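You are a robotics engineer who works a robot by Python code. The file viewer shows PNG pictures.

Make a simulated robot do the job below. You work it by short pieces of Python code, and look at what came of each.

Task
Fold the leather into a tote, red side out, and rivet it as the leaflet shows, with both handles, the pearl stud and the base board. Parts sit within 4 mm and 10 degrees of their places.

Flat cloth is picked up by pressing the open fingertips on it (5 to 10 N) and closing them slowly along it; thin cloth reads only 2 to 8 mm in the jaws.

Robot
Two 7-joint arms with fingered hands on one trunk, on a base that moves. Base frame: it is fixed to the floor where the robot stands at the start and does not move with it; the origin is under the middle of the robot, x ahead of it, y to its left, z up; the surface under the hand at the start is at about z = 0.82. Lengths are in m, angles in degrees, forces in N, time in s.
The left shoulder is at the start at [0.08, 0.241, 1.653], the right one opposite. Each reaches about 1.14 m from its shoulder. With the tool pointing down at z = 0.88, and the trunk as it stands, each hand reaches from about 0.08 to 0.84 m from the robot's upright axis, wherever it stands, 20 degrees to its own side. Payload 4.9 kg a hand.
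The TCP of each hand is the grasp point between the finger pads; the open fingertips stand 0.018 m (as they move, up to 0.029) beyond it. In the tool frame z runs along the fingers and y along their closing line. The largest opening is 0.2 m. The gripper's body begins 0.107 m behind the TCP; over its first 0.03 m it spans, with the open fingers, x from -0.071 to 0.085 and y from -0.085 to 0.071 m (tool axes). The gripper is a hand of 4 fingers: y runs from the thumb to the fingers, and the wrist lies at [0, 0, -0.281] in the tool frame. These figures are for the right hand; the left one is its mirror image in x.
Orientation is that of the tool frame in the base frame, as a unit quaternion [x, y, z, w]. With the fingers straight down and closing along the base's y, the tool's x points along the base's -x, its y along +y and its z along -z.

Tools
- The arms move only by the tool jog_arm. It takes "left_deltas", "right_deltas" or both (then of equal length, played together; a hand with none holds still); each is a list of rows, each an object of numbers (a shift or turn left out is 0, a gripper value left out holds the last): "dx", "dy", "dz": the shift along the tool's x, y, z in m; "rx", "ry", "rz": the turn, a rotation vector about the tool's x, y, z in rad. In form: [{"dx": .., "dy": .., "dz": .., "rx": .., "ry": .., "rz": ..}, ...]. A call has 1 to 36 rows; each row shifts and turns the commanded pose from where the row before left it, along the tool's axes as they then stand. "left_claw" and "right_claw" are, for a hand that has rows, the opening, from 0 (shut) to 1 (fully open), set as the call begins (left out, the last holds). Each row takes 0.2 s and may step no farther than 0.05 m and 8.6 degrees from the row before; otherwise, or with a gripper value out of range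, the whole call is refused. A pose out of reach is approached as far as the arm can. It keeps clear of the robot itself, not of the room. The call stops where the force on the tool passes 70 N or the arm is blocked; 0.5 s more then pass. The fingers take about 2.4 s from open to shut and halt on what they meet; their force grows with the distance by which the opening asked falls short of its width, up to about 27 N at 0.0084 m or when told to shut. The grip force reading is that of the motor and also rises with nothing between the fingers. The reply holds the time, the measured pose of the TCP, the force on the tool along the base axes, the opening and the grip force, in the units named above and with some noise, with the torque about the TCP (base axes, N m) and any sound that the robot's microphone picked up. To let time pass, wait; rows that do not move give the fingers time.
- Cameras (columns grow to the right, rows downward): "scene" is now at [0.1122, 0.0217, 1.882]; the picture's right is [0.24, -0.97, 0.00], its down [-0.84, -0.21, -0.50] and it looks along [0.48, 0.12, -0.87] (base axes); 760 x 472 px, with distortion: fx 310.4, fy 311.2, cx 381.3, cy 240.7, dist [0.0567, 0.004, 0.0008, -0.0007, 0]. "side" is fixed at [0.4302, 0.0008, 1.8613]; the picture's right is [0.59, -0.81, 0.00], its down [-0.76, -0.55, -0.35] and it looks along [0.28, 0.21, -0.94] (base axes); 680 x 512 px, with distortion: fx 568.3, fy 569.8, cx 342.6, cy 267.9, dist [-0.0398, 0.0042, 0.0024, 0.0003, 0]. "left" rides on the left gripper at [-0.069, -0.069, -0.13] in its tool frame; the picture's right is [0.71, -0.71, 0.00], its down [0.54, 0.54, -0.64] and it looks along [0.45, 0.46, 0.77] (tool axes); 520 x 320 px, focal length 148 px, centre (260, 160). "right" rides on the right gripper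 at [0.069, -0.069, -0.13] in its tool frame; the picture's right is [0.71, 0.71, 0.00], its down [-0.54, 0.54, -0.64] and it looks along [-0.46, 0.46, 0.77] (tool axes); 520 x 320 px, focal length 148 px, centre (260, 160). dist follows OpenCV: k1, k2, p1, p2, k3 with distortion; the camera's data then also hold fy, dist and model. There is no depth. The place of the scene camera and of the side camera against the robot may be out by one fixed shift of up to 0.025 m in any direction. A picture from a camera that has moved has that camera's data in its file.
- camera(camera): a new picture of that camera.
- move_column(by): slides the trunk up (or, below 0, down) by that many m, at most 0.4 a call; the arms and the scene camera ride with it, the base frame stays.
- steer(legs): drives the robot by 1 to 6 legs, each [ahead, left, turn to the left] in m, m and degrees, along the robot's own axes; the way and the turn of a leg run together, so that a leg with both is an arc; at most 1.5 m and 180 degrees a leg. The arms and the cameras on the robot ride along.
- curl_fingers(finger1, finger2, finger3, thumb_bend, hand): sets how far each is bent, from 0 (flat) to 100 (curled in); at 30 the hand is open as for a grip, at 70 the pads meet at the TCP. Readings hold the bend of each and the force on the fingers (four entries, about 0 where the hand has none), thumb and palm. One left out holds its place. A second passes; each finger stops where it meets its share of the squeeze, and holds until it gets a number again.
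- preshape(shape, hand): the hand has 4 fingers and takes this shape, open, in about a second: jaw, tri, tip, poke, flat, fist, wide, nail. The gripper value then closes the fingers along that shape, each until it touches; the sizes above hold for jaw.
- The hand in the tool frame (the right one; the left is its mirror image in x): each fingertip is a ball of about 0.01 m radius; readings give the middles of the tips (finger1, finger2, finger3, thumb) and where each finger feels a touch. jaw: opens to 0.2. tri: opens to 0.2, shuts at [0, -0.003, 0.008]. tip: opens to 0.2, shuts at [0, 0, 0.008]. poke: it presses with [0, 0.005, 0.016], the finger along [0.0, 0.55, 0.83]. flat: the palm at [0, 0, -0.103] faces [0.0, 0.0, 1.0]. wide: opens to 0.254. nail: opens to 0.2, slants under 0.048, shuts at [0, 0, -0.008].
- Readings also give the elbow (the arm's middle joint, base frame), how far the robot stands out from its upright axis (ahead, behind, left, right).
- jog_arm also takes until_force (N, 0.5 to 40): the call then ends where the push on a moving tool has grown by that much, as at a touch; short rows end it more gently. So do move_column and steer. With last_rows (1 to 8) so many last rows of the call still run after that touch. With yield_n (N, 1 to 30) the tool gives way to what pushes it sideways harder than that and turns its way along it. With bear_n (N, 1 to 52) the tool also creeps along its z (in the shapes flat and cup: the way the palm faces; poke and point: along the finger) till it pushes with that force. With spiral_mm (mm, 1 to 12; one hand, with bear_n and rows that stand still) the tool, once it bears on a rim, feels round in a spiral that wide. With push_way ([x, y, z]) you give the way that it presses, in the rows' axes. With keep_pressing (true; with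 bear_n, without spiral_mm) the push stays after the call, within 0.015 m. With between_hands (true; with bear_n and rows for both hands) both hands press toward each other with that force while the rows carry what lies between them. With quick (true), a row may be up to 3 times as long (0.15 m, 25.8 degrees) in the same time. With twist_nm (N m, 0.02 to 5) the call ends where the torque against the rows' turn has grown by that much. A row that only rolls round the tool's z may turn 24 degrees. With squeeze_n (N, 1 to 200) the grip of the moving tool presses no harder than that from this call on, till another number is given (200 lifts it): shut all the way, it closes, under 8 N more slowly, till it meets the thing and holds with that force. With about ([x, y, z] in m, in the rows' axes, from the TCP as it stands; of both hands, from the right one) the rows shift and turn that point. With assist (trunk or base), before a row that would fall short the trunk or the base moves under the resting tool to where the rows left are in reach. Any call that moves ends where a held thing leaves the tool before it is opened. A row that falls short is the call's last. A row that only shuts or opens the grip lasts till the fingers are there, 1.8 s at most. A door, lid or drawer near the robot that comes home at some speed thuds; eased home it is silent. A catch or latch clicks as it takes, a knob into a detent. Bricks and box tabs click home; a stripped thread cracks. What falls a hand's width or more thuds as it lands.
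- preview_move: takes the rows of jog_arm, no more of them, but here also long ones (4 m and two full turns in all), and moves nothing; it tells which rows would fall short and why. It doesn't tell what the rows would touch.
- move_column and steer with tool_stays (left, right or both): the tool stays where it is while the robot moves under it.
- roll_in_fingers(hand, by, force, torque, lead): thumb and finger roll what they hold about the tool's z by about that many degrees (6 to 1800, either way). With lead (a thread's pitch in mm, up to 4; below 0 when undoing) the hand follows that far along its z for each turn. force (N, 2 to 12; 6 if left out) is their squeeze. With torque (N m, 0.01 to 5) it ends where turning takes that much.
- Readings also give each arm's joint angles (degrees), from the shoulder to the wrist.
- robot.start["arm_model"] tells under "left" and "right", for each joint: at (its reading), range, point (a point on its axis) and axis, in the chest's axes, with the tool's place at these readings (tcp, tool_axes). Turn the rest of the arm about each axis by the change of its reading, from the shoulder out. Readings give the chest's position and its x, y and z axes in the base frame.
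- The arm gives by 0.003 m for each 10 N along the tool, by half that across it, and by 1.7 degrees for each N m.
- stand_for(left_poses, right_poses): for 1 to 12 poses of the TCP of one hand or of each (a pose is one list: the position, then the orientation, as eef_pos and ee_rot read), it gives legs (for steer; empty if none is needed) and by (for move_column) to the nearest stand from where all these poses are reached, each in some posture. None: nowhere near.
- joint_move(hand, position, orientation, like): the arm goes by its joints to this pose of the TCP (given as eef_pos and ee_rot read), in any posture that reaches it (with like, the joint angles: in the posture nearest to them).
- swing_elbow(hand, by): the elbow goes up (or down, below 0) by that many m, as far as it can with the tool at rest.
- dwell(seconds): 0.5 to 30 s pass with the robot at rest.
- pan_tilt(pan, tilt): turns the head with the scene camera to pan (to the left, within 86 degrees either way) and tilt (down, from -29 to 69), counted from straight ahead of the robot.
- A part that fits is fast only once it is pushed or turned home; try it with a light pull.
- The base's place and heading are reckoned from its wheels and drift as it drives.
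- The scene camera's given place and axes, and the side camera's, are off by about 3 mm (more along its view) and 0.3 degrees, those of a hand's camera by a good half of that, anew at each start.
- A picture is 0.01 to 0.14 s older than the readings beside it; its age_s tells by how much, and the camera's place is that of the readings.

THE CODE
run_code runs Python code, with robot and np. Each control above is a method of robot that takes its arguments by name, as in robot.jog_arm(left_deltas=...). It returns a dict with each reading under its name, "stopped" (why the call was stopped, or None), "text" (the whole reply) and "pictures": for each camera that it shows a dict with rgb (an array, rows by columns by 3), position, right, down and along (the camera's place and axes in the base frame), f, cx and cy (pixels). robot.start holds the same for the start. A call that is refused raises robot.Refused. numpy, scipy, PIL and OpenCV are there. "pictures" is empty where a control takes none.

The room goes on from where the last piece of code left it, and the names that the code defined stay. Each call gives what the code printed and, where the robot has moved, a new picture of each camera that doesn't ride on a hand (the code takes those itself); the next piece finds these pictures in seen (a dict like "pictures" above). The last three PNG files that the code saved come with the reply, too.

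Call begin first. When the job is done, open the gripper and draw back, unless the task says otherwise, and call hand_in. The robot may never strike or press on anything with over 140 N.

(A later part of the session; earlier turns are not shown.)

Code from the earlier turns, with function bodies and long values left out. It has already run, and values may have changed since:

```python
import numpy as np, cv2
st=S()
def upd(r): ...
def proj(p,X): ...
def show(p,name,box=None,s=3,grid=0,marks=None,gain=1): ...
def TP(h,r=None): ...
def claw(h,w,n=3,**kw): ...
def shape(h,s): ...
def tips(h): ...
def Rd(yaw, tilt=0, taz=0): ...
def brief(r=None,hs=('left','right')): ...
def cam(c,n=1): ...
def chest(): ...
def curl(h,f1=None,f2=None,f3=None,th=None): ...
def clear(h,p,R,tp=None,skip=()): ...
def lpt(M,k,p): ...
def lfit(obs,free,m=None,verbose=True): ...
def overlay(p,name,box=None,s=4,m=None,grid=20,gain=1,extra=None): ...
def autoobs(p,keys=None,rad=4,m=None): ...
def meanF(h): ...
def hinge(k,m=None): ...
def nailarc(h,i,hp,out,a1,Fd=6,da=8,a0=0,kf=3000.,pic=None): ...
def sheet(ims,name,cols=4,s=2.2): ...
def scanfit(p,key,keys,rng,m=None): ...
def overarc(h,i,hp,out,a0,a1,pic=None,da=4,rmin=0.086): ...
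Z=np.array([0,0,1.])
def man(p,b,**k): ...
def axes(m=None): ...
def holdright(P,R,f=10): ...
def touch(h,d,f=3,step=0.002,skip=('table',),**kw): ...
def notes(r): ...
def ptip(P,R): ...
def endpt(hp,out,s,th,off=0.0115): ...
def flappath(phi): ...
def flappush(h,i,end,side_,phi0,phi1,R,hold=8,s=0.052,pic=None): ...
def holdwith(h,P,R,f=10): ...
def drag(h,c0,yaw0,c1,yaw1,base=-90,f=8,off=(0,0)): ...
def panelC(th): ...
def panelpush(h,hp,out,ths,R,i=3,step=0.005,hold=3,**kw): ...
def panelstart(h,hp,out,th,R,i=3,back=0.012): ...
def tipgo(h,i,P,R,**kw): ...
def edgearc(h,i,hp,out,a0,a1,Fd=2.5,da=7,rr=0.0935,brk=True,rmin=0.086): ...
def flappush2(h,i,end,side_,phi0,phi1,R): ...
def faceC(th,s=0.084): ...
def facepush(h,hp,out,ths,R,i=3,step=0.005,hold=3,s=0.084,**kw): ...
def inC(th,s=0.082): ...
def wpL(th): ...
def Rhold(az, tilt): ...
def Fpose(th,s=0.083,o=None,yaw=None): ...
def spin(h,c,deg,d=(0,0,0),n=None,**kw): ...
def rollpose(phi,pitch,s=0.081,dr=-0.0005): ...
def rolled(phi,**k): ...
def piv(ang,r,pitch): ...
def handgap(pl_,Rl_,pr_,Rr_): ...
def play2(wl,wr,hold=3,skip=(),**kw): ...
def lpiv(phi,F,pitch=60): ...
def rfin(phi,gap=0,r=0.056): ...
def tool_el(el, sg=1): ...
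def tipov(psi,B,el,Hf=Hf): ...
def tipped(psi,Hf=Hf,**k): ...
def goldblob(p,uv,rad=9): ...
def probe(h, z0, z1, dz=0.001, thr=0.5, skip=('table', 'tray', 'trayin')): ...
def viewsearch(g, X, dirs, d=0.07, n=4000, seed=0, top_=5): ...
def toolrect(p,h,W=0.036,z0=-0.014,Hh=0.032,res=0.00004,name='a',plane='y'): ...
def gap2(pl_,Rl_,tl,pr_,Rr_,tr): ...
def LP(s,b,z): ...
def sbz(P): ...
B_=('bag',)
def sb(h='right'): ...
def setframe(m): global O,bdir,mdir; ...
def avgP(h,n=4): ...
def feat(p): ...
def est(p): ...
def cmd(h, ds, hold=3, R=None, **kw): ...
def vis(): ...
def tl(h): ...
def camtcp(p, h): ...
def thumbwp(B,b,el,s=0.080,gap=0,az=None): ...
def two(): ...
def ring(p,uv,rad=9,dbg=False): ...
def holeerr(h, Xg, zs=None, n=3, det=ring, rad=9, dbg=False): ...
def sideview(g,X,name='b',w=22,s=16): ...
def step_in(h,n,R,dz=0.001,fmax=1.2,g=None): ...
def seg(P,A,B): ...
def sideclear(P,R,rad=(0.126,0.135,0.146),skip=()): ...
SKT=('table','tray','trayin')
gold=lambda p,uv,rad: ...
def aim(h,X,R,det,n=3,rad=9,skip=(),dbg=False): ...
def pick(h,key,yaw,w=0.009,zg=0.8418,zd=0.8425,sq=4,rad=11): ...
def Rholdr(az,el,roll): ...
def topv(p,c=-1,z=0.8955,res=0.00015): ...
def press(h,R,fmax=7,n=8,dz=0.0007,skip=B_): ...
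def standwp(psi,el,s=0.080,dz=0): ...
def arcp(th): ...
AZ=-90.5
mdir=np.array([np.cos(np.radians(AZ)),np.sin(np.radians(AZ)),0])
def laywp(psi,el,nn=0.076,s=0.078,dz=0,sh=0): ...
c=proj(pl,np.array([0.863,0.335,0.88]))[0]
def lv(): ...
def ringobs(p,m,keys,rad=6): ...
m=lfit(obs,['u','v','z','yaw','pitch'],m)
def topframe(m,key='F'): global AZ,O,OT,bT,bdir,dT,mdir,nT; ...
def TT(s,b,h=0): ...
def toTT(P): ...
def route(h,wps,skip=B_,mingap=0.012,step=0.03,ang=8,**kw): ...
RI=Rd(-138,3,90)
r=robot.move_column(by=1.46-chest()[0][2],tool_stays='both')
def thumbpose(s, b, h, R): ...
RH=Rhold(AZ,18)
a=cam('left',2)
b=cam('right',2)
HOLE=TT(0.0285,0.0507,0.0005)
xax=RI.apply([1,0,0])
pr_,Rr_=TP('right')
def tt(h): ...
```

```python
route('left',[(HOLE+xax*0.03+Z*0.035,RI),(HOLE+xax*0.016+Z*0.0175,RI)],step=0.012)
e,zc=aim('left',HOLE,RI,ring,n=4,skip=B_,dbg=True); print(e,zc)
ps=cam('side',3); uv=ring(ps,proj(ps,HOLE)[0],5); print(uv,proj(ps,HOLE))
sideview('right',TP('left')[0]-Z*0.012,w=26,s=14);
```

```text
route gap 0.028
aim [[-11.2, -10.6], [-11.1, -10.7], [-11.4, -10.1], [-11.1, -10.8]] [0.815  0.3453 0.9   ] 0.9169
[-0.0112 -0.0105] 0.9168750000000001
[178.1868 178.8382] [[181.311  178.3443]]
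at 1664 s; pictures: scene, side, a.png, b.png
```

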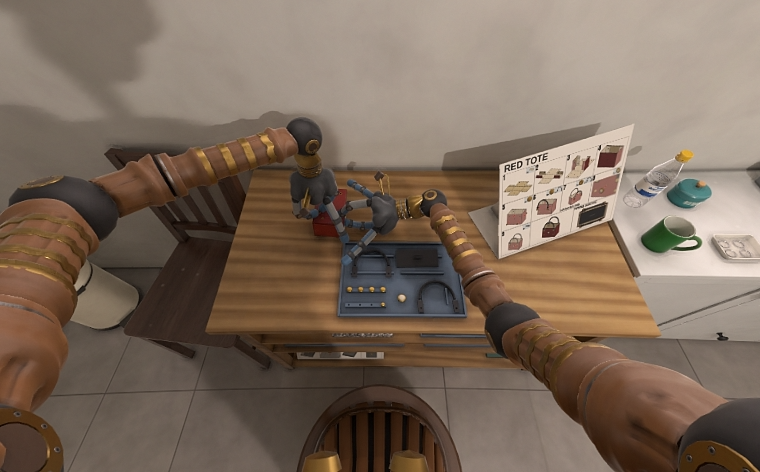

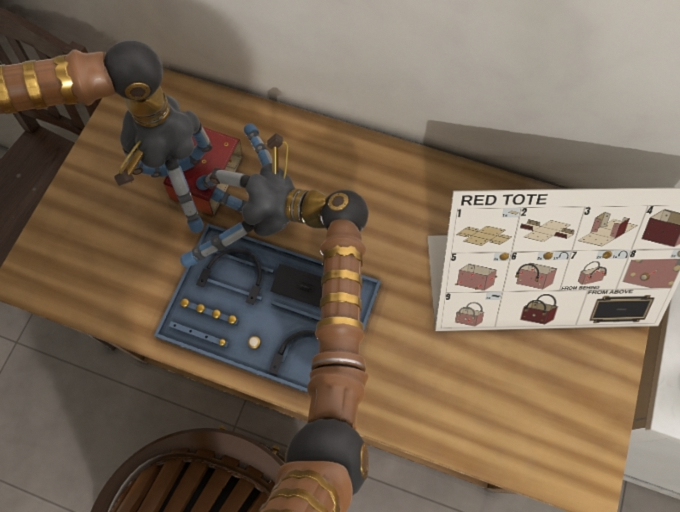

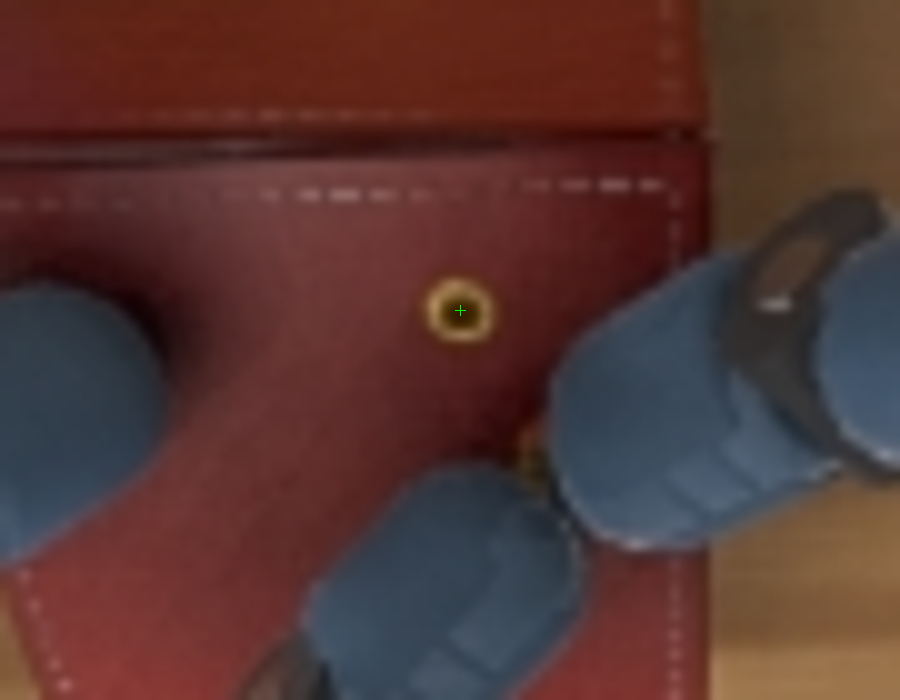

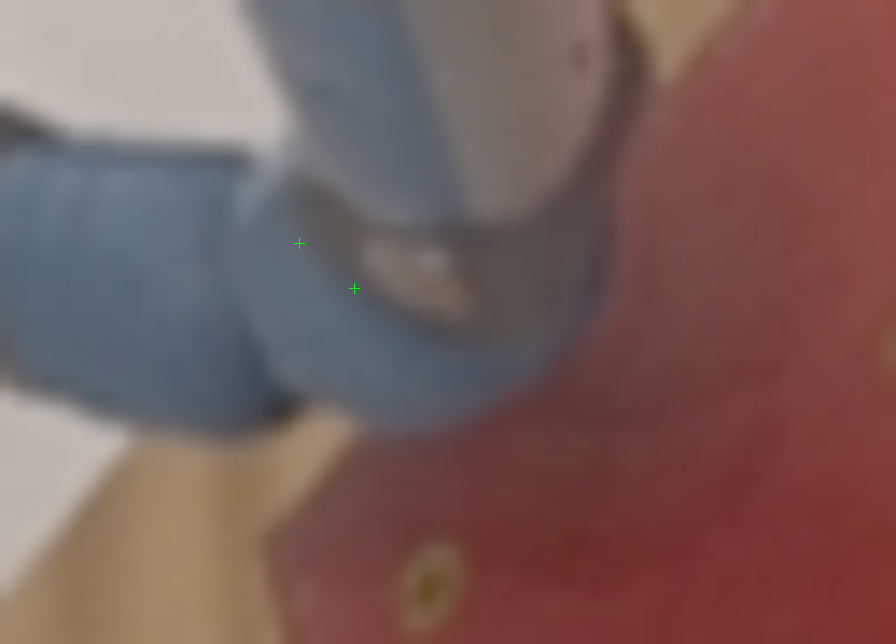

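```python
def enter(e,zc,HOLE,RI,n=13):
    e2=np.array(e)-RI.apply([0,0,0.0095])[:2]
    cmd('left',[np.r_[e2/3,0]]*3+[(0,0,HOLE[2]+0.0155-zc)],R=RI,skip=B_)
    step_in('left',n,RI)
enter(e,zc,HOLE,RI)
```

```text
z 0.9143 [0.8127 0.3448] F [ 0.  -0.1 -0.4] ff 4.1 4.1 side 0.0 0.0 w 0.0035 | other [0.1, 3.3, 0.0, 0.0, 4.4] [-0.  -0.4  1.2]
z 0.9145 [0.8136 0.3449] F [-0.1 -0.  -0.1] ff 4.0 4.1 side 0.0 0.0 w 0.0035 | other [0.0, 3.3, 0.1, 0.0, 4.4] [-0.1 -0.3  0.9]
z 0.9124 [0.8133 0.3441] F [-0.1  0.1  0.1] ff 4.1 4.2 side 0.0 0.1 w 0.0035 | other [0.1, 3.3, 0.1, 0.0, 4.4] [ 0.  -0.2  1.1]
z 0.9119 [0.8136 0.3444] F [-0.1 -0.   0.1] ff 4.0 4.0 side 0.1 0.0 w 0.0035 | other [0.0, 3.3, 0.0, 0.1, 4.5] [ 0.1 -0.1  1. ]
z 0.9119 [0.8136 0.3444] F [-0.1 -0.1 -0.1] ff 4.0 4.0 side 0.1 0.1 w 0.0035 | other [0.0, 3.2, 0.0, 0.1, 4.3] [ 0.  -0.2  0.8]
z 0.9115 [0.8132 0.345 ] F [0.2 0.1 0.2] ff 3.8 3.7 side 0.1 0.0 w 0.0036 | other [0.0, 3.3, 0.0, 0.1, 4.3] [ 0.1 -0.3  0.9]
z 0.9099 [0.8138 0.3452] F [-0.1  0.1  0.1] ff 3.6 3.7 side 0.0 0.0 w 0.0036 | other [0.0, 3.4, 0.1, 0.1, 4.3] [-0.1 -0.1  1.1]
z 0.9083 [0.8125 0.3439] F [-0.2  0.1 -0. ] ff 3.7 3.7 side 0.0 0.0 w 0.0036 | other [0.1, 3.3, 0.0, 0.0, 4.3] [ 0.3 -0.3  1. ]
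z 0.9081 [0.8124 0.3461] F [ 0.1 -0.  -0.1] ff 3.8 3.8 side 0.0 0.0 w 0.0036 | other [0.0, 3.2, 0.0, 0.0, 4.3] [ 0.2 -0.4  1.3]
z 0.9063 [0.8123 0.3439] F [-0.4  0.1 -0.2] ff 3.8 3.7 side 0.0 0.1 w 0.0036 | other [0.0, 3.3, 0.0, 0.0, 4.3] [-0.2  0.   0.8]
z 0.9052 [0.8141 0.3452] F [-0.4  0.1  0.2] ff 3.6 3.7 side 0.0 0.0 w 0.0036 | other [0.1, 3.2, 0.1, 0.0, 4.3] [-0.4  0.1  1.2]
z 0.9030 [0.8132 0.3447] F [ 0.1 -0.1  0.2] ff 3.7 3.6 side 0.0 0.0 w 0.0036 | other [0.1, 3.2, 0.0, 0.0, 4.3] [-0.1 -0.   1.2]
z 0.9025 [0.8132 0.3443] F [-0.1  0.4  1.4] ff 4.1 4.8 side 0.1 0.0 w 0.0035 | other [0.0, 3.4, 0.0, 0.0, 4.1] [-0.1 -0.2  0.5]
at 1679 s; pictures: scene, side
```

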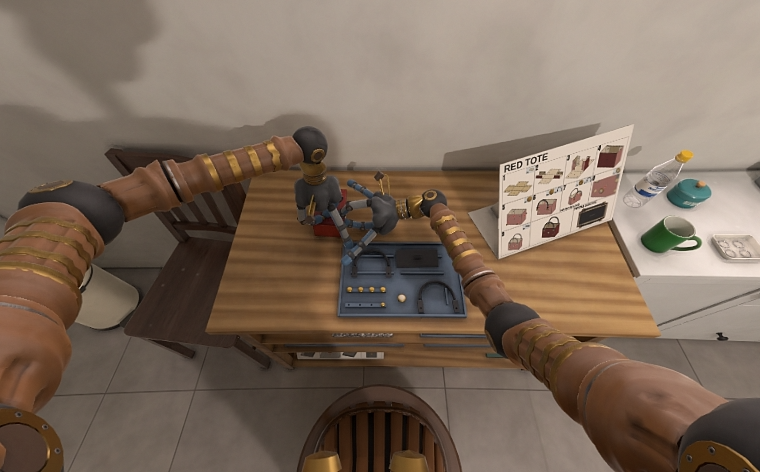

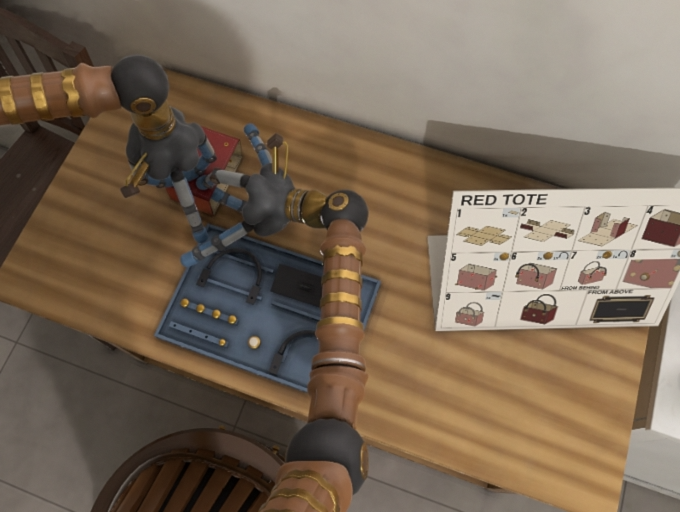

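```python
ok=press('left',RI); print(ok)
```

```text
z 0.9030 [0.813  0.3454] F [-0.1 -0.5  2.3] ff 4.7 4.8 w 0.0041 touch [0.0006, 0.0052, 0.0011] [-0.0001, -0.0058, 0.001]
  >>heard: snap
z 0.9029 [0.8126 0.3454] F [-1.  -0.7  4.4] ff 4.9 6.0 w 0.0045 touch [0.0001, 0.0049, 0.0003] [-0.0001, -0.0052, 0.0]
True
at 1682 s; pictures: scene, side
```

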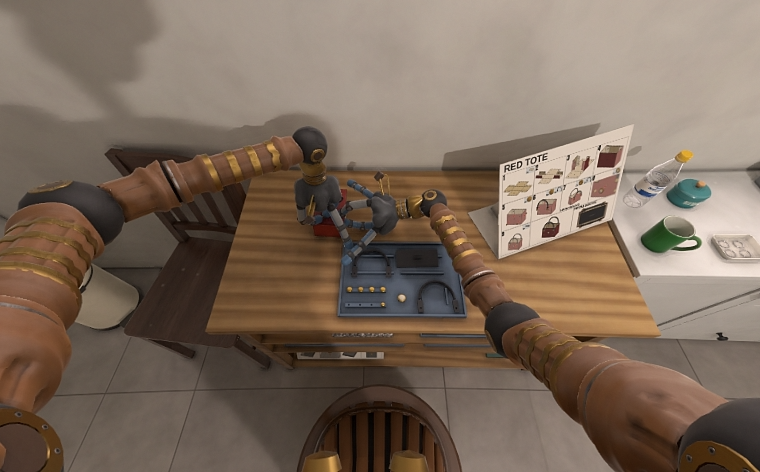

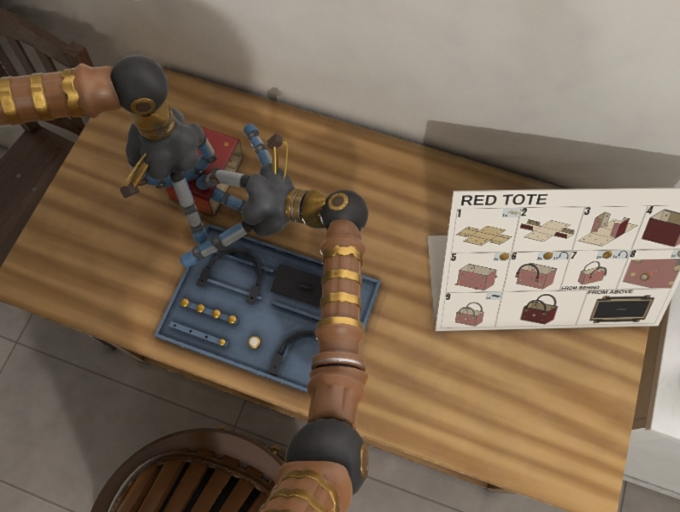

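```python
def leave(RI,w=0.012,pull=5):
    for i in range(pull):
        cmd('left',[(0,0,0.0008)],R=RI,hold=3,skip=B_)
    tl('left')
    cmd('left',[(0,0,-0.001)],R=RI,hold=2,skip=B_)
    claw('left',w,n=4,skip=B_)
    cmd('left',[(0,0,0.004),(0.002,0.003,0.005),(0.004,0.008,0.008),(0.004,0.015,0.01),(0,0.02,0.005),(0,0.02,0.005)],R=RI,skip=B_)
leave(RI)
curl('right',f2=64); cmd('right',[(0,0,0.003)]*2,R=RH,skip=B_); cmd('right',[mdir*0.012]*4,R=RH,skip=B_)
shape('right','tip'); claw('right',0.021,n=3,skip=B_)
route('right',[(np.array([0.8636,0.235,0.895]),RH)])
a=cam('left',2); b=cam('right',2)
sheet([a['rgb'][90:200,170:300],b['rgb'][70:180,190:320]],'a',cols=2,s=6)
brief()
```

```text
z 0.9058 [0.813  0.3455] F [ 0.1 -0.7 -2. ] ff 3.3 2.5 w 0.0041 touch [0.0002, 0.006, 0.0013] [-0.001, -0.0045, 0.0012]
route gap 0.081
t=1699.5 stopped=None
 left p=[0.8213 0.4109 0.9419] z=[-0.002  0.053 -0.999] y=[ 0.668 -0.743 -0.04 ] F=[-0.2  0.5  0.5] w=0.0116 gf=0.0 ff=[0.0, 0.1, 0.1, 0.0, 0.1, 0.0] J=[ 46  69 -99  93  66 -85   2]
 right p=[0.866  0.2347 0.8958] z=[ 0.003  0.951 -0.31 ] y=[-0.001 -0.31  -0.951] F=[-0.4 -0.5 -0.1] w=0.0210 gf=0.0 ff=[0.1, 0.1, 0.1, 0.0, 0.0, 0.1] J=[ 14  31 -34  54  90 -74  85]
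at 1699 s; pictures: scene, side, a.png
```

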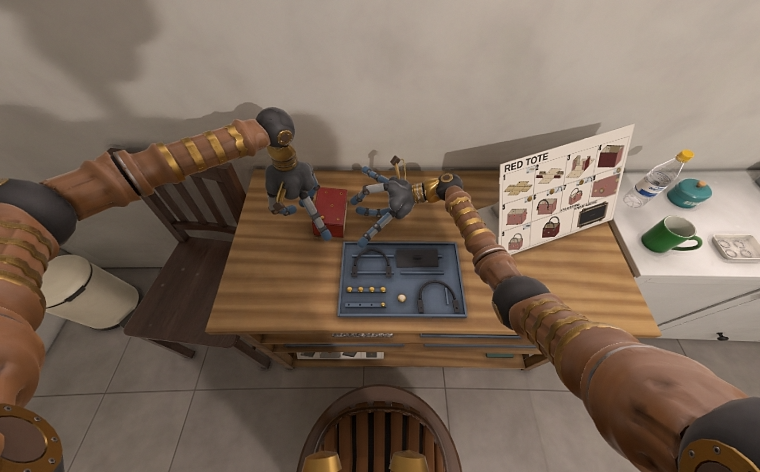

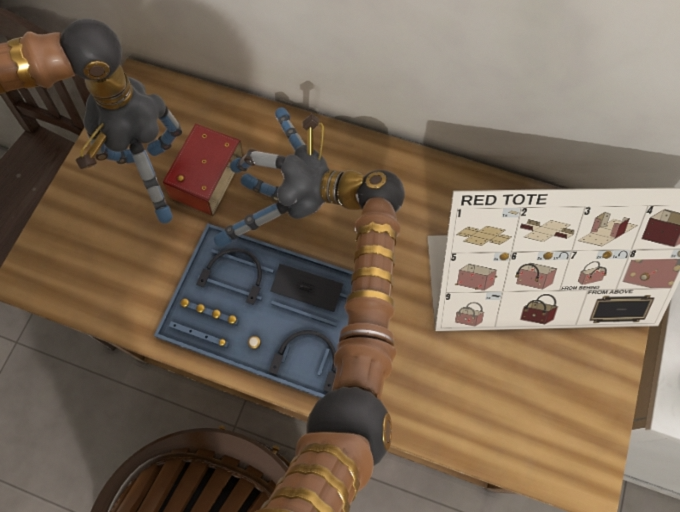

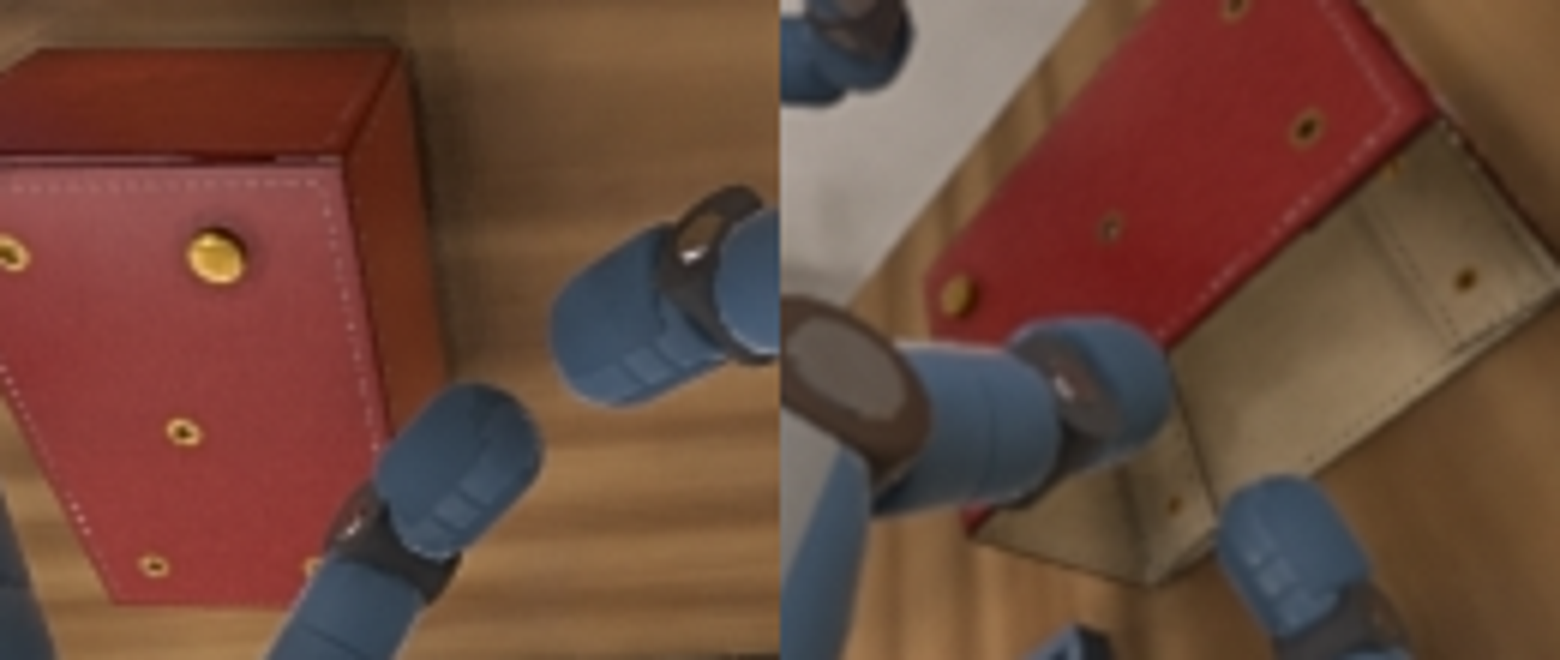

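```python
ps=cam('side',3); pl=cam('left',3); pr=cam('right',3)
obs=ringobs(ps,m,['F_LL','F_C','F_UR','F_UL'],5)+ringobs(pl,m,['F_UR','F_C'],7)+ringobs(pr,m,['F_LL','F_UL'],7)
m=lfit(obs,['u','v','yaw'],m); topframe(m); print(OT,AZ)
def trunk(z):
    r=robot.move_column(by=float(z-chest()[0][2]),tool_stays='both'); upd(r); notes(r)
route('left',[((0.74,0.47,0.955),Rd(-110,4,0))])
trunk(1.52)
route('left',[((0.58,0.44,0.94),Rd(-60,12,0)),((0.55,0.32,0.905),Rd(-58,5,0)),((0.55,0.18,0.885),Rd(-55))],skip=B_+SKT)
R=pick('left','s3',-55)
p=cam('left',3); show(p,'b',(225,120,305,190),8)
```

```text
F_LL [ 0.1 -0.5]; F_C [-0.5 -0.3]; F_UR [-0.8  0.1]; F_UL [ 0.1 -0.2]; 
F_UR [0.1 1.2]; F_C [0.1 1.8]; 
F_LL [ 0.6 -1.3]; F_UL [ 0.2 -0.3]; 
{'u': 0.8652, 'v': 0.3764, 'yaw': -91.2} err [0.4 0.6 0.9 0.3 0.6 0.9 0.4 0.5]
[0.8652 0.3729 0.9024] -91.16875891038221
route gap 0.084
route gap 0.078
aim [[9.1, -14.6], [9.7, -14.7], [10.1, -14.7]] [0.5582 0.1603 0.8425] 0.8614
z 0.8414 [0.559  0.1581] F [ 0.   0.1 -0.3] ff 0.0 0.0 w 0.0079 touch None None
z 0.8419 [0.559  0.1583] F [0.2 0.4 1.7] ff 3.7 2.9 w 0.0048 touch [0.0, 0.0045, -0.0017] [-0.0001, -0.0064, -0.0008]
[0.1, 3.7, 0.0, 0.0, 2.9, 0.0]
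z 0.8769 [0.5594 0.1598] F [-0.1  0.2  0. ] ff 2.7 2.9 w 0.0048 touch [-0.0007, 0.0048, -0.0002] [-0.001, -0.0062, 0.0003]
at 1719 s; pictures: scene, side, a.png, b.png
```

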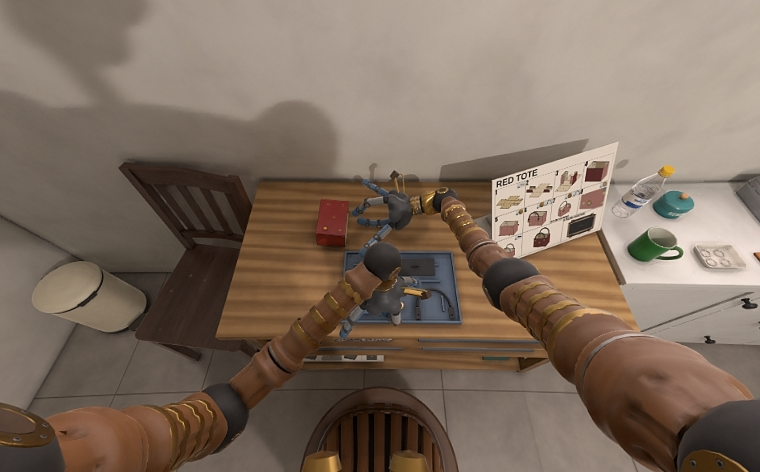

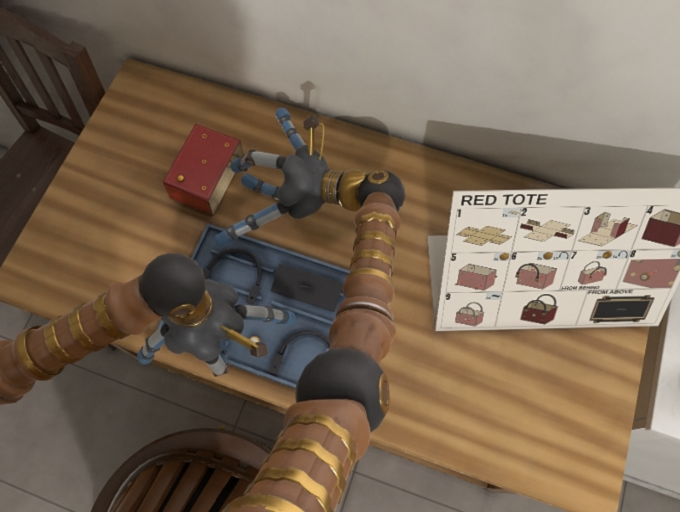

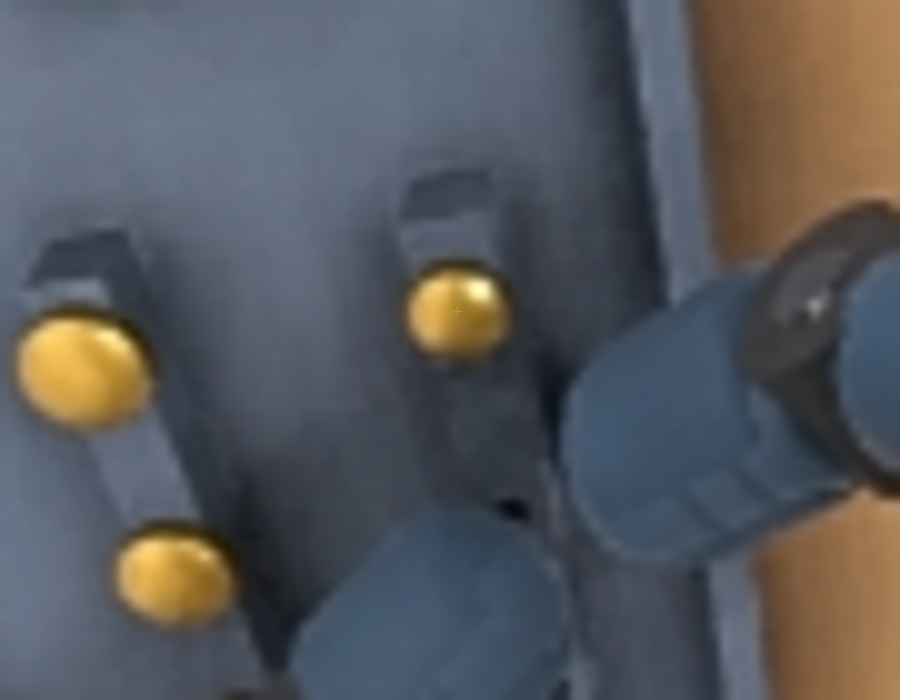

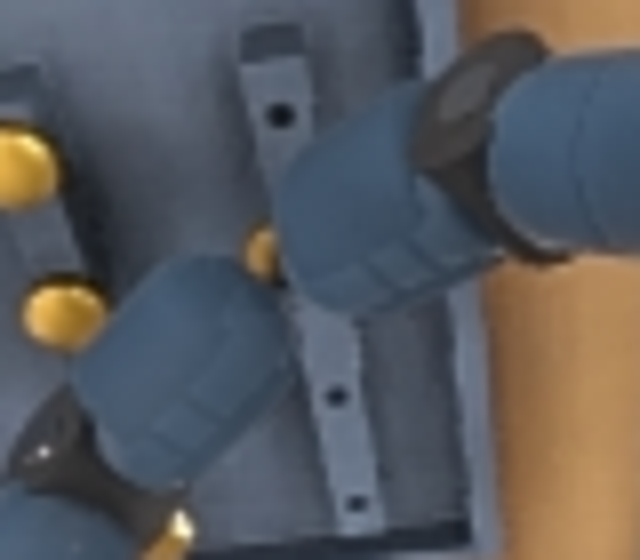

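```python
RI=Rd(-120,3,90)
route('left',[((0.55,0.32,0.905),Rd(-60,5,0)),((0.60,0.44,0.94),Rd(-70,10,0)),((0.74,0.47,0.95),Rd(-110,4,0)),((0.86,0.45,0.945),RI)],skip=B_+SKT,step=0.025)
trunk(1.46); brief()
HOLE=TT(0.0285,-0.0507,0.0005)
for daz in (0,-4):
  for roll in (-7,0,7):
    RH=Rholdr(AZ+daz,18,roll); pr_,_=thumbpose(0.075,-0.047,0.0095,RH)
    print(daz,roll,clear('right',pr_,RH,skip=B_),[ (y,round(handgap(HOLE+Z*0.003,Rd(y,3,90),pr_,RH),4)) for y in (-110,-120,-130,-138)])
print([ (y,clear('left',HOLE+Z*0.003,Rd(y,3,90),skip=B_)) for y in (-110,-120,-130,-138)])
```

```text
route gap 0.084
t=1726.1 stopped=None
 left p=[0.8605 0.4472 0.9489] z=[ 0.01   0.051 -0.999] y=[ 0.865 -0.501 -0.017] F=[ 0.8 -0.4  0.1] w=0.0044 gf=3.8 ff=[0.0, 3.1, 0.0, 0.0, 3.1, 0.1] J=[ 46  68 -95  86  65 -86  12]
 right p=[0.8658 0.2355 0.897 ] z=[ 0.003  0.951 -0.31 ] y=[-0.001 -0.31  -0.951] F=[ 0.1  0.8 -0.5] w=0.0210 gf=0.1 ff=[0.1, 0.0, 0.0, 0.1, 0.0, 0.0] J=[ 14  31 -34  54  91 -74  84]
0 -7 {'wall': 0.026843491120884293, 'table': 0.013936682705431785, 'tray': 0.027355374802784237, 'chairback': 0.3431342278153377, 'cabinet': 0.5874514266202523, 'leaflet': 0.1496634070697671, 'leafbase': 0.16159501169121238, 'trayin': 0.02753826508960431, 'other': 0.07921442217450597} [(-110, -0.0027), (-120, 0.0122), (-130, 0.0126), (-138, 0.0147)]
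0 0 {'wall': 0.028353513741044382, 'table': 0.013370262279552497, 'tray': 0.0438553121607272, 'chairback': 0.3431342278153378, 'cabinet': 0.587455158108385, 'leaflet': 0.14887279582301355, 'leafbase': 0.16142392913058728, 'trayin': 0.03862751678254685, 'other': 0.06586639200203405} [(-110, 0.002), (-120, 0.0169), (-130, 0.0132), (-138, 0.0147)]
0 7 {'wall': 0.03203918084273088, 'table': 0.013936682705431785, 'tray': 0.06065542418247289, 'chairback': 0.3431342278153378, 'cabinet': 0.5875528473702095, 'leaflet': 0.14808215461077734, 'leafbase': 0.1615531951816212, 'trayin': 0.05382214823584717, 'other': 0.0532221558403329} [(-110, 0.0068), (-120, 0.0195), (-130, 0.0132), (-138, 0.0145)]
-4 -7 {'wall': 0.028870349498179175, 'table': 0.013936682705431785, 'tray': 0.02734443260594395, 'chairback': 0.3431342278153378, 'cabinet': 0.5883620397015693, 'leaflet': 0.14440478062482942, 'leafbase': 0.16247446672181004, 'trayin': 0.027550681722266844, 'other': 0.07323780070032916} [(-110, -0.0055), (-120, 0.0093), (-130, 0.0113), (-138, 0.0133)]
-4 0 {'wall': 0.03076170895185342, 'table': 0.013370262279552497, 'tray': 0.0438553121607272, 'chairback': 0.3431342278153378, 'cabinet': 0.5885392168605809, 'leaflet': 0.1439450810750883, 'leafbase': 0.16265797877723065, 'trayin': 0.04005677515995588, 'other': 0.05932814432224182} [(-110, -0.0008), (-120, 0.0141), (-130, 0.0128), (-138, 0.0122)]
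-4 7 {'wall': 0.03481375999279639, 'table': 0.013936682705431785, 'tray': 0.060783054221973394, 'chairback': 0.3431342278153378, 'cabinet': 0.5888099892019761, 'leaflet': 0.14350221711984346, 'leafbase': 0.16313914810384683, 'trayin': 0.05593705383080148, 'other': 0.04605882163391013} [(-110, 0.0039), (-120, 0.0188), (-130, 0.0134), (-138, 0.0108)]
[(-110, {'wall': 0.10565338271403968, 'table': 0.06584268220460747, 'tray': 0.10894441100781842, 'chairback': 0.17791397537170822, 'cabinet': 0.8344618374052281, 'leaflet': 0.3942305102414839, 'leafbase': 0.35508212761837343, 'trayin': 0.12827365109149336, 'other': -0.00848185961779416}), (-120, {'wall': 0.1063216838763113, 'table': 0.06632962481281772, 'tray': 0.09250757349063274, 'chairback': 0.18716861070872615, 'cabinet': 0.8437532558715665, 'leaflet': 0.400898480471589, 'leafbase': 0.36628621778733395, 'trayin': 0.10996816289625932, 'other': -0.010943586851943557}), (-130, {'wall': 0.0883590025777446, 'table': 0.0669905020895694, 'tray': 0.07904519563457035, 'chairback': 0.19972897839012116, 'cabinet': 0.8563635455230784, 'leaflet': 0.4114727449400043, 'leafbase': 0.38133035041717617, 'trayin': 0.0940497920905578, 'other': 0.005699868846426908}), (-138, {'wall': 0.07573406483125517, 'table': 0.067631105581387, 'tray': 0.07078984506999617, 'chairback': 0.21190403067027302, 'cabinet': 0.8685869883130876, 'leaflet': 0.4223926434686953, 'leafbase': 0.395560772167223, 'trayin': 0.08341765068137595, 'other': 0.019571132991687237})]
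at 1726 s; pictures: scene, side
```

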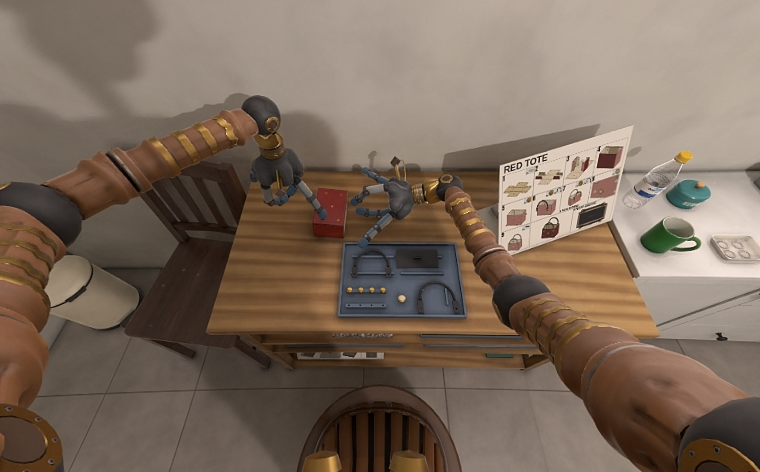

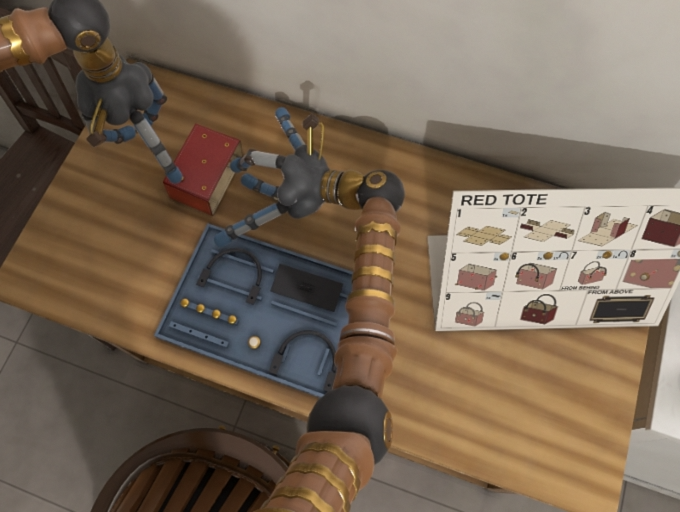

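```python
def holdcorner(b,s=0.076,el=18,daz=0,roll=0,h0=0.017):
    global RH
    RH=Rholdr(AZ+daz,el,roll)
    route('right',[thumbpose(0.12,b,h0,RH),thumbpose(s,b,h0,RH)],step=0.012)
    for i in range(10):
        cmd('right',[-nT*(0.0025 if i<2 else 0.001)],R=RH,hold=4,skip=B_)
        if st.r['right_finger forces'][4]>1.0: break
    tl('right'); print([toTT(t) for t in tips('right')])
    for bb in (70,72,73,73.7,74.4,75.1,76):
        curl('right',f2=bb); ff=st.r['right_finger forces']; print(bb,ff,toTT(tips('right')[1]),toTT(tips('right')[3]))
        if ff[1]>1.0: break
    if ff[4]-ff[1]<0.7: cmd('right',[(0,0,-0.0007)],R=RH,skip=B_); tl('right')
holdcorner(-0.047)
RI=Rd(-122,3,90); xax=RI.apply([1,0,0])
route('left',[(HOLE+xax*0.03+Z*0.035,RI),(HOLE+xax*0.016+Z*0.0175,RI)],step=0.012)
e,zc=aim('left',HOLE,RI,ring,n=4,skip=B_,dbg=True); print(e,zc,HOLE)
```

```text
route gap 0.063
z 0.8841 [0.9107 0.2817] F [ 0.3 -1.   2.9] ff 0.0 3.8 w 0.0203 touch None [0.0002, -0.0142, 0.0123]
[array([ 0.1046, -0.1934, -0.0033]), array([ 0.093 , -0.0469, -0.0301]), array([ 0.1007,  0.0964, -0.0049]), array([ 0.0747, -0.0474,  0.0069])]
70 [0.0, 0.1, 0.0, 0.0, 3.8, 0.1] [ 0.0884 -0.0479 -0.0214] [ 0.0764 -0.0476  0.0071]
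72 [0.0, 0.0, 0.0, 0.0, 3.8, 0.1] [ 0.0886 -0.0475 -0.0158] [ 0.0764 -0.0476  0.0071]
73 [0.0, 2.6, 0.0, 0.0, 5.2, 0.0] [ 0.0905 -0.047  -0.0135] [ 0.0746 -0.0472  0.0067]
route gap 0.020
aim [[-6.9, -12.7], [-7.5, -12.0], [-6.5, -12.2], [-6.2, -12.2]] [0.9159 0.3442 0.9   ] 0.9165
[-0.0068 -0.0123] 0.9164749999999999 [0.9153 0.3435 0.9   ]
at 1747 s; pictures: scene, side, a.png
```

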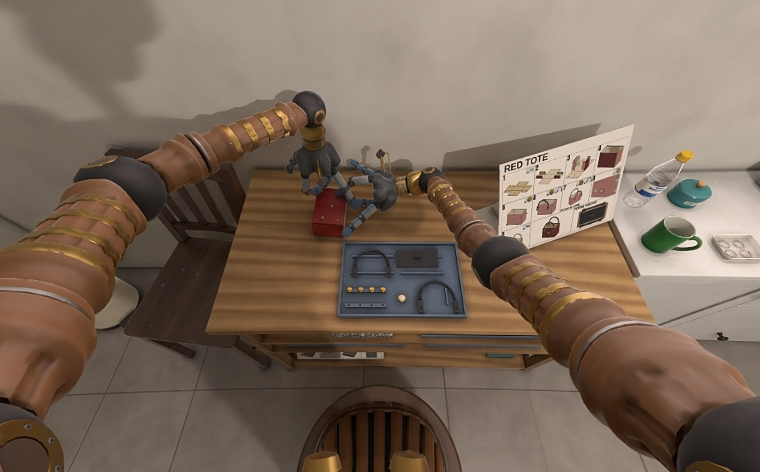

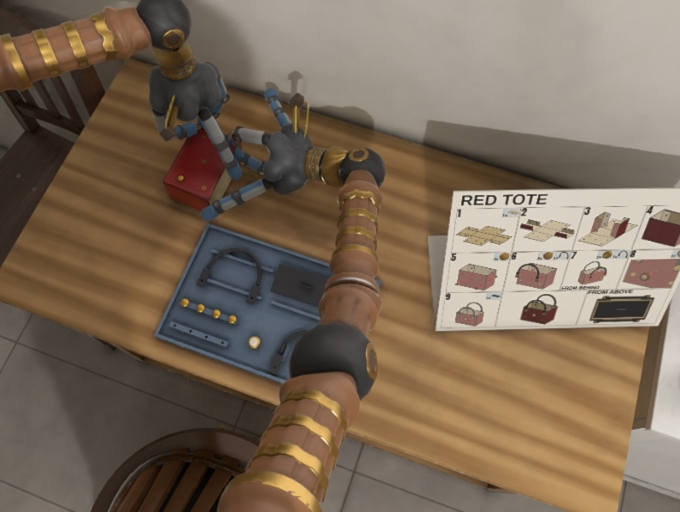

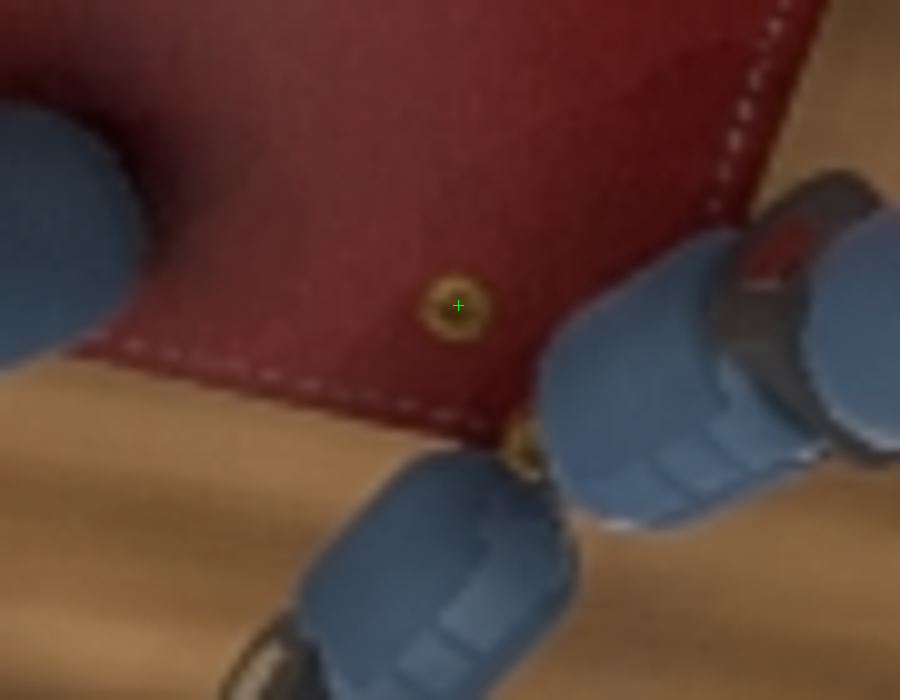

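```python
enter(e,zc,HOLE,RI,n=14)
```

```text
z 0.9153 [0.9163 0.3453] F [-0.   0.1  0.2] ff 3.3 3.3 side 0.0 0.0 w 0.0037 | other [0.1, 2.6, 0.0, 0.1, 5.0] [0.1 0.3 2.4]
z 0.9135 [0.9158 0.3428] F [ 0.  -0.4 -0.1] ff 3.3 3.1 side 0.0 0.0 w 0.0037 | other [0.0, 2.5, 0.0, 0.1, 4.9] [-0.1  0.   2.8]
z 0.9123 [0.9161 0.3447] F [ 0.1 -0.1 -0. ] ff 3.3 3.1 side 0.0 0.1 w 0.0037 | other [0.0, 2.5, 0.0, 0.0, 4.9] [-0.2  0.3  2.8]
z 0.9122 [0.9163 0.3443] F [-0.1 -0.1  0. ] ff 3.2 3.2 side 0.0 0.0 w 0.0037 | other [0.1, 2.5, 0.1, 0.0, 5.0] [0.4 0.3 2.8]
z 0.9103 [0.9157 0.3438] F [ 0.   0.1 -0.1] ff 3.4 3.4 side 0.0 0.0 w 0.0037 | other [0.0, 2.5, 0.0, 0.1, 4.9] [0.2 0.3 2.5]
z 0.9095 [0.9167 0.3444] F [ 0. -0.  0.] ff 3.4 3.2 side 0.0 0.0 w 0.0035 | other [0.1, 2.6, 0.0, 0.0, 5.0] [-0.1  0.5  2.5]
z 0.9094 [0.9176 0.3452] F [-0.5  0.1  1.1] ff 4.1 4.4 side 0.1 0.1 w 0.0035 | other [0.0, 2.6, 0.0, 0.1, 4.7] [0.1 0.4 2.1]
z 0.9081 [0.9177 0.3447] F [-0.7  0.4  0.1] ff 3.2 4.1 side 0.0 0.0 w 0.0034 | other [0.0, 2.5, 0.1, 0.1, 4.8] [0.1 0.  2.6]
z 0.9071 [0.9165 0.3456] F [-0.4 -0.1  0.6] ff 3.6 3.9 side 0.1 0.1 w 0.0034 | other [0.1, 2.6, 0.0, 0.1, 4.8] [0.5 0.2 1.8]
z 0.9046 [0.9162 0.3448] F [0.1 0.  0.1] ff 3.7 3.6 side 0.1 0.1 w 0.0034 | other [0.1, 2.4, 0.0, 0.1, 4.9] [ 0.1 -0.2  2.4]
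z 0.9053 [0.9155 0.3447] F [-0.3 -0.4  0.6] ff 3.9 3.4 side 0.0 0.0 w 0.0034 | other [0.0, 2.5, 0.1, 0.1, 5.0] [-0.2  0.6  2.5]
z 0.9053 [0.9155 0.3447] F [-0.2 -0.6  0.5] ff 3.9 3.4 side 0.1 0.0 w 0.0034 | other [0.0, 2.5, 0.1, 0.0, 4.9] [-0.2  0.5  2.1]
z 0.9035 [0.915  0.3433] F [-0.3  0.8  2.2] ff 4.5 4.9 side 0.1 0.0 w 0.004 | other [0.1, 2.7, 0.0, 0.0, 4.7] [0.2 0.3 2.5]
at 1764 s; pictures: scene, side
```

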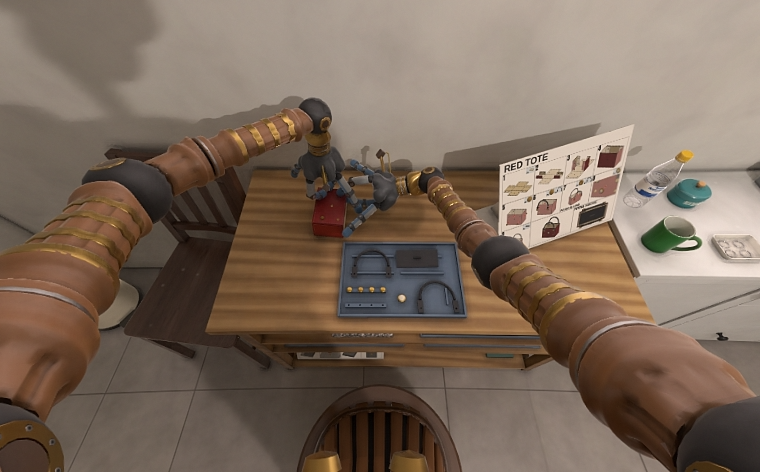

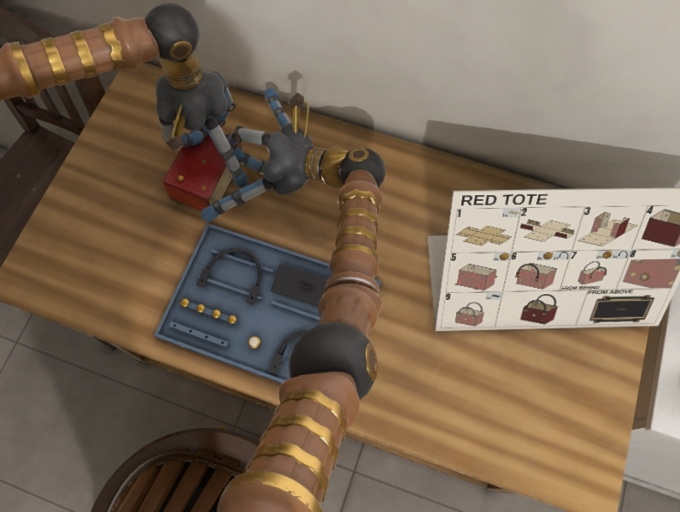

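```python
ok=press('left',RI); print(ok)
if ok:
    leave(RI)
    curl('right',f2=64); cmd('right',[(0,0,0.004)]*2,R=RH,skip=B_); cmd('right',[mdir*0.012]*4,R=RH,skip=B_)
    shape('right','tip'); claw('right',0.021,n=3,skip=B_)
    route('right',[(np.array([0.8636,0.225,0.90]),RH)])
    route('left',[((0.85,0.43,0.955),Rd(-138))])
    a=cam('left',2); b=cam('right',2)
    sheet([a['rgb'][100:210,160:290],b['rgb'][70:180,190:320]],'a',cols=2,s=6)
```

```text
>>heard: snap
z 0.9031 [0.9151 0.343 ] F [ 0.1 -1.6  3.9] ff 6.5 4.9 w 0.0046 touch [0.0017, 0.0055, 0.0001] [-0.0006, -0.0047, -0.0002]
True
z 0.9054 [0.9164 0.344 ] F [ 0.2 -0.7 -2. ] ff 2.8 2.0 w 0.0036 touch [-0.0002, 0.0055, 0.0011] [-0.0007, -0.0048, 0.0009]
route gap 0.036
route gap 0.050
at 1783 s; pictures: scene, side, a.png
```

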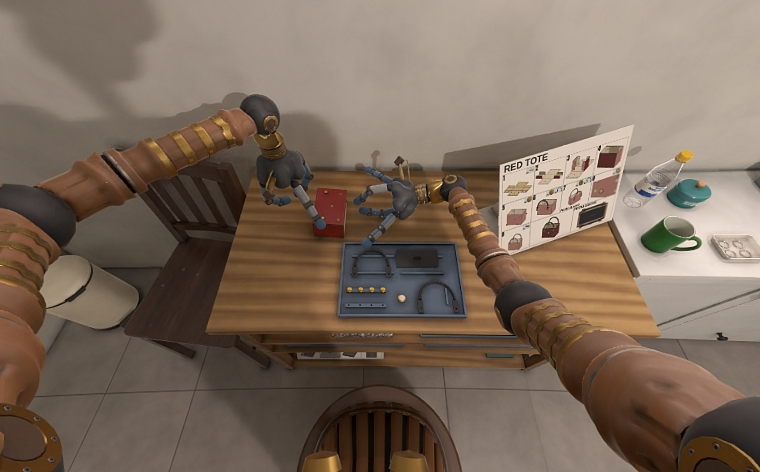

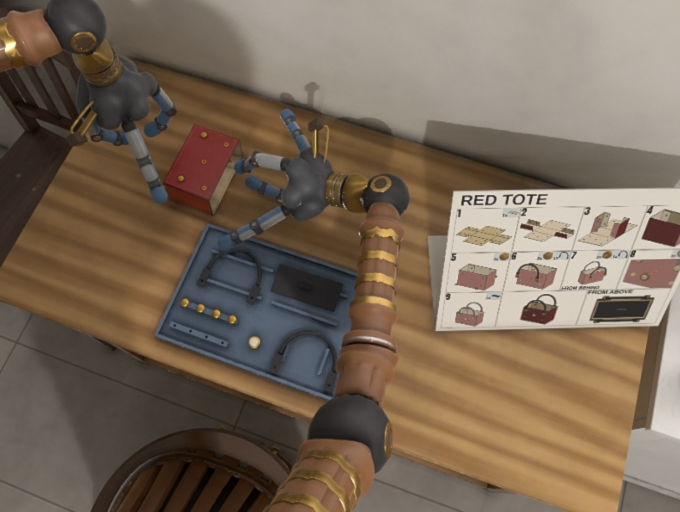

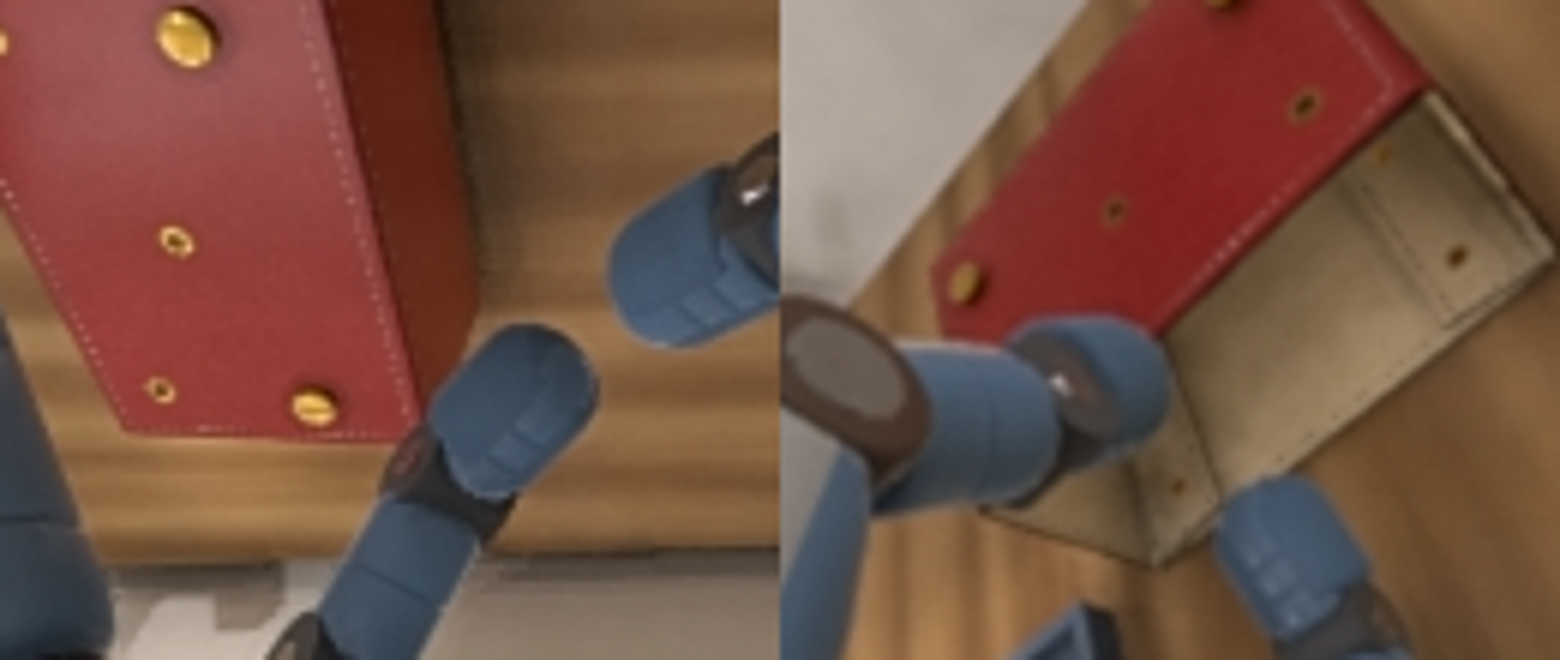

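```python
ps=cam('side',6)
show(ps,'a',(435,235,680,335),7)
trunk(1.52)
route('left',[((0.74,0.47,0.955),Rd(-110,4,0)),((0.60,0.42,0.93),Rd(-70,10,0))])
route('right',[((0.86,0.16,0.93),Rhold(AZ,25))])
route('left',[((0.62,0.28,0.89),Rd(-45,0,0))],skip=B_+SKT)
pl=cam('left',4); c=proj(pl,np.array([0.69,0.19,0.838]))[0]; print(c)
show(pl,'b',(c[0]-80,c[1]-70,c[0]+80,c[1]+70),7,gain=1.8,grid=20); brief()
```

```text
route gap 0.086
route gap 0.093
Traceback (most recent call last):
  File "code207", line 6, in <module>
    route('right',[((0.86,0.16,0.93),Rhold(AZ,25))])
    ~~~~~^^^^^^^^^^^^^^^^^^^^^^^^^^^^^^^^^^^^^^^^^^^
  File "code194", line 13, in route
    return play(h,path_rows(h,[(np.array(a,float),b) for a,b in wps],step=step,ang=ang)+[dict(dx=0)]*2,skip=skip,**kw)
Clash: right row 2/5: leaflet 0.0116 at [0.8619 0.1818 0.9202]
at 1787 s; pictures: scene, side, a.png
```

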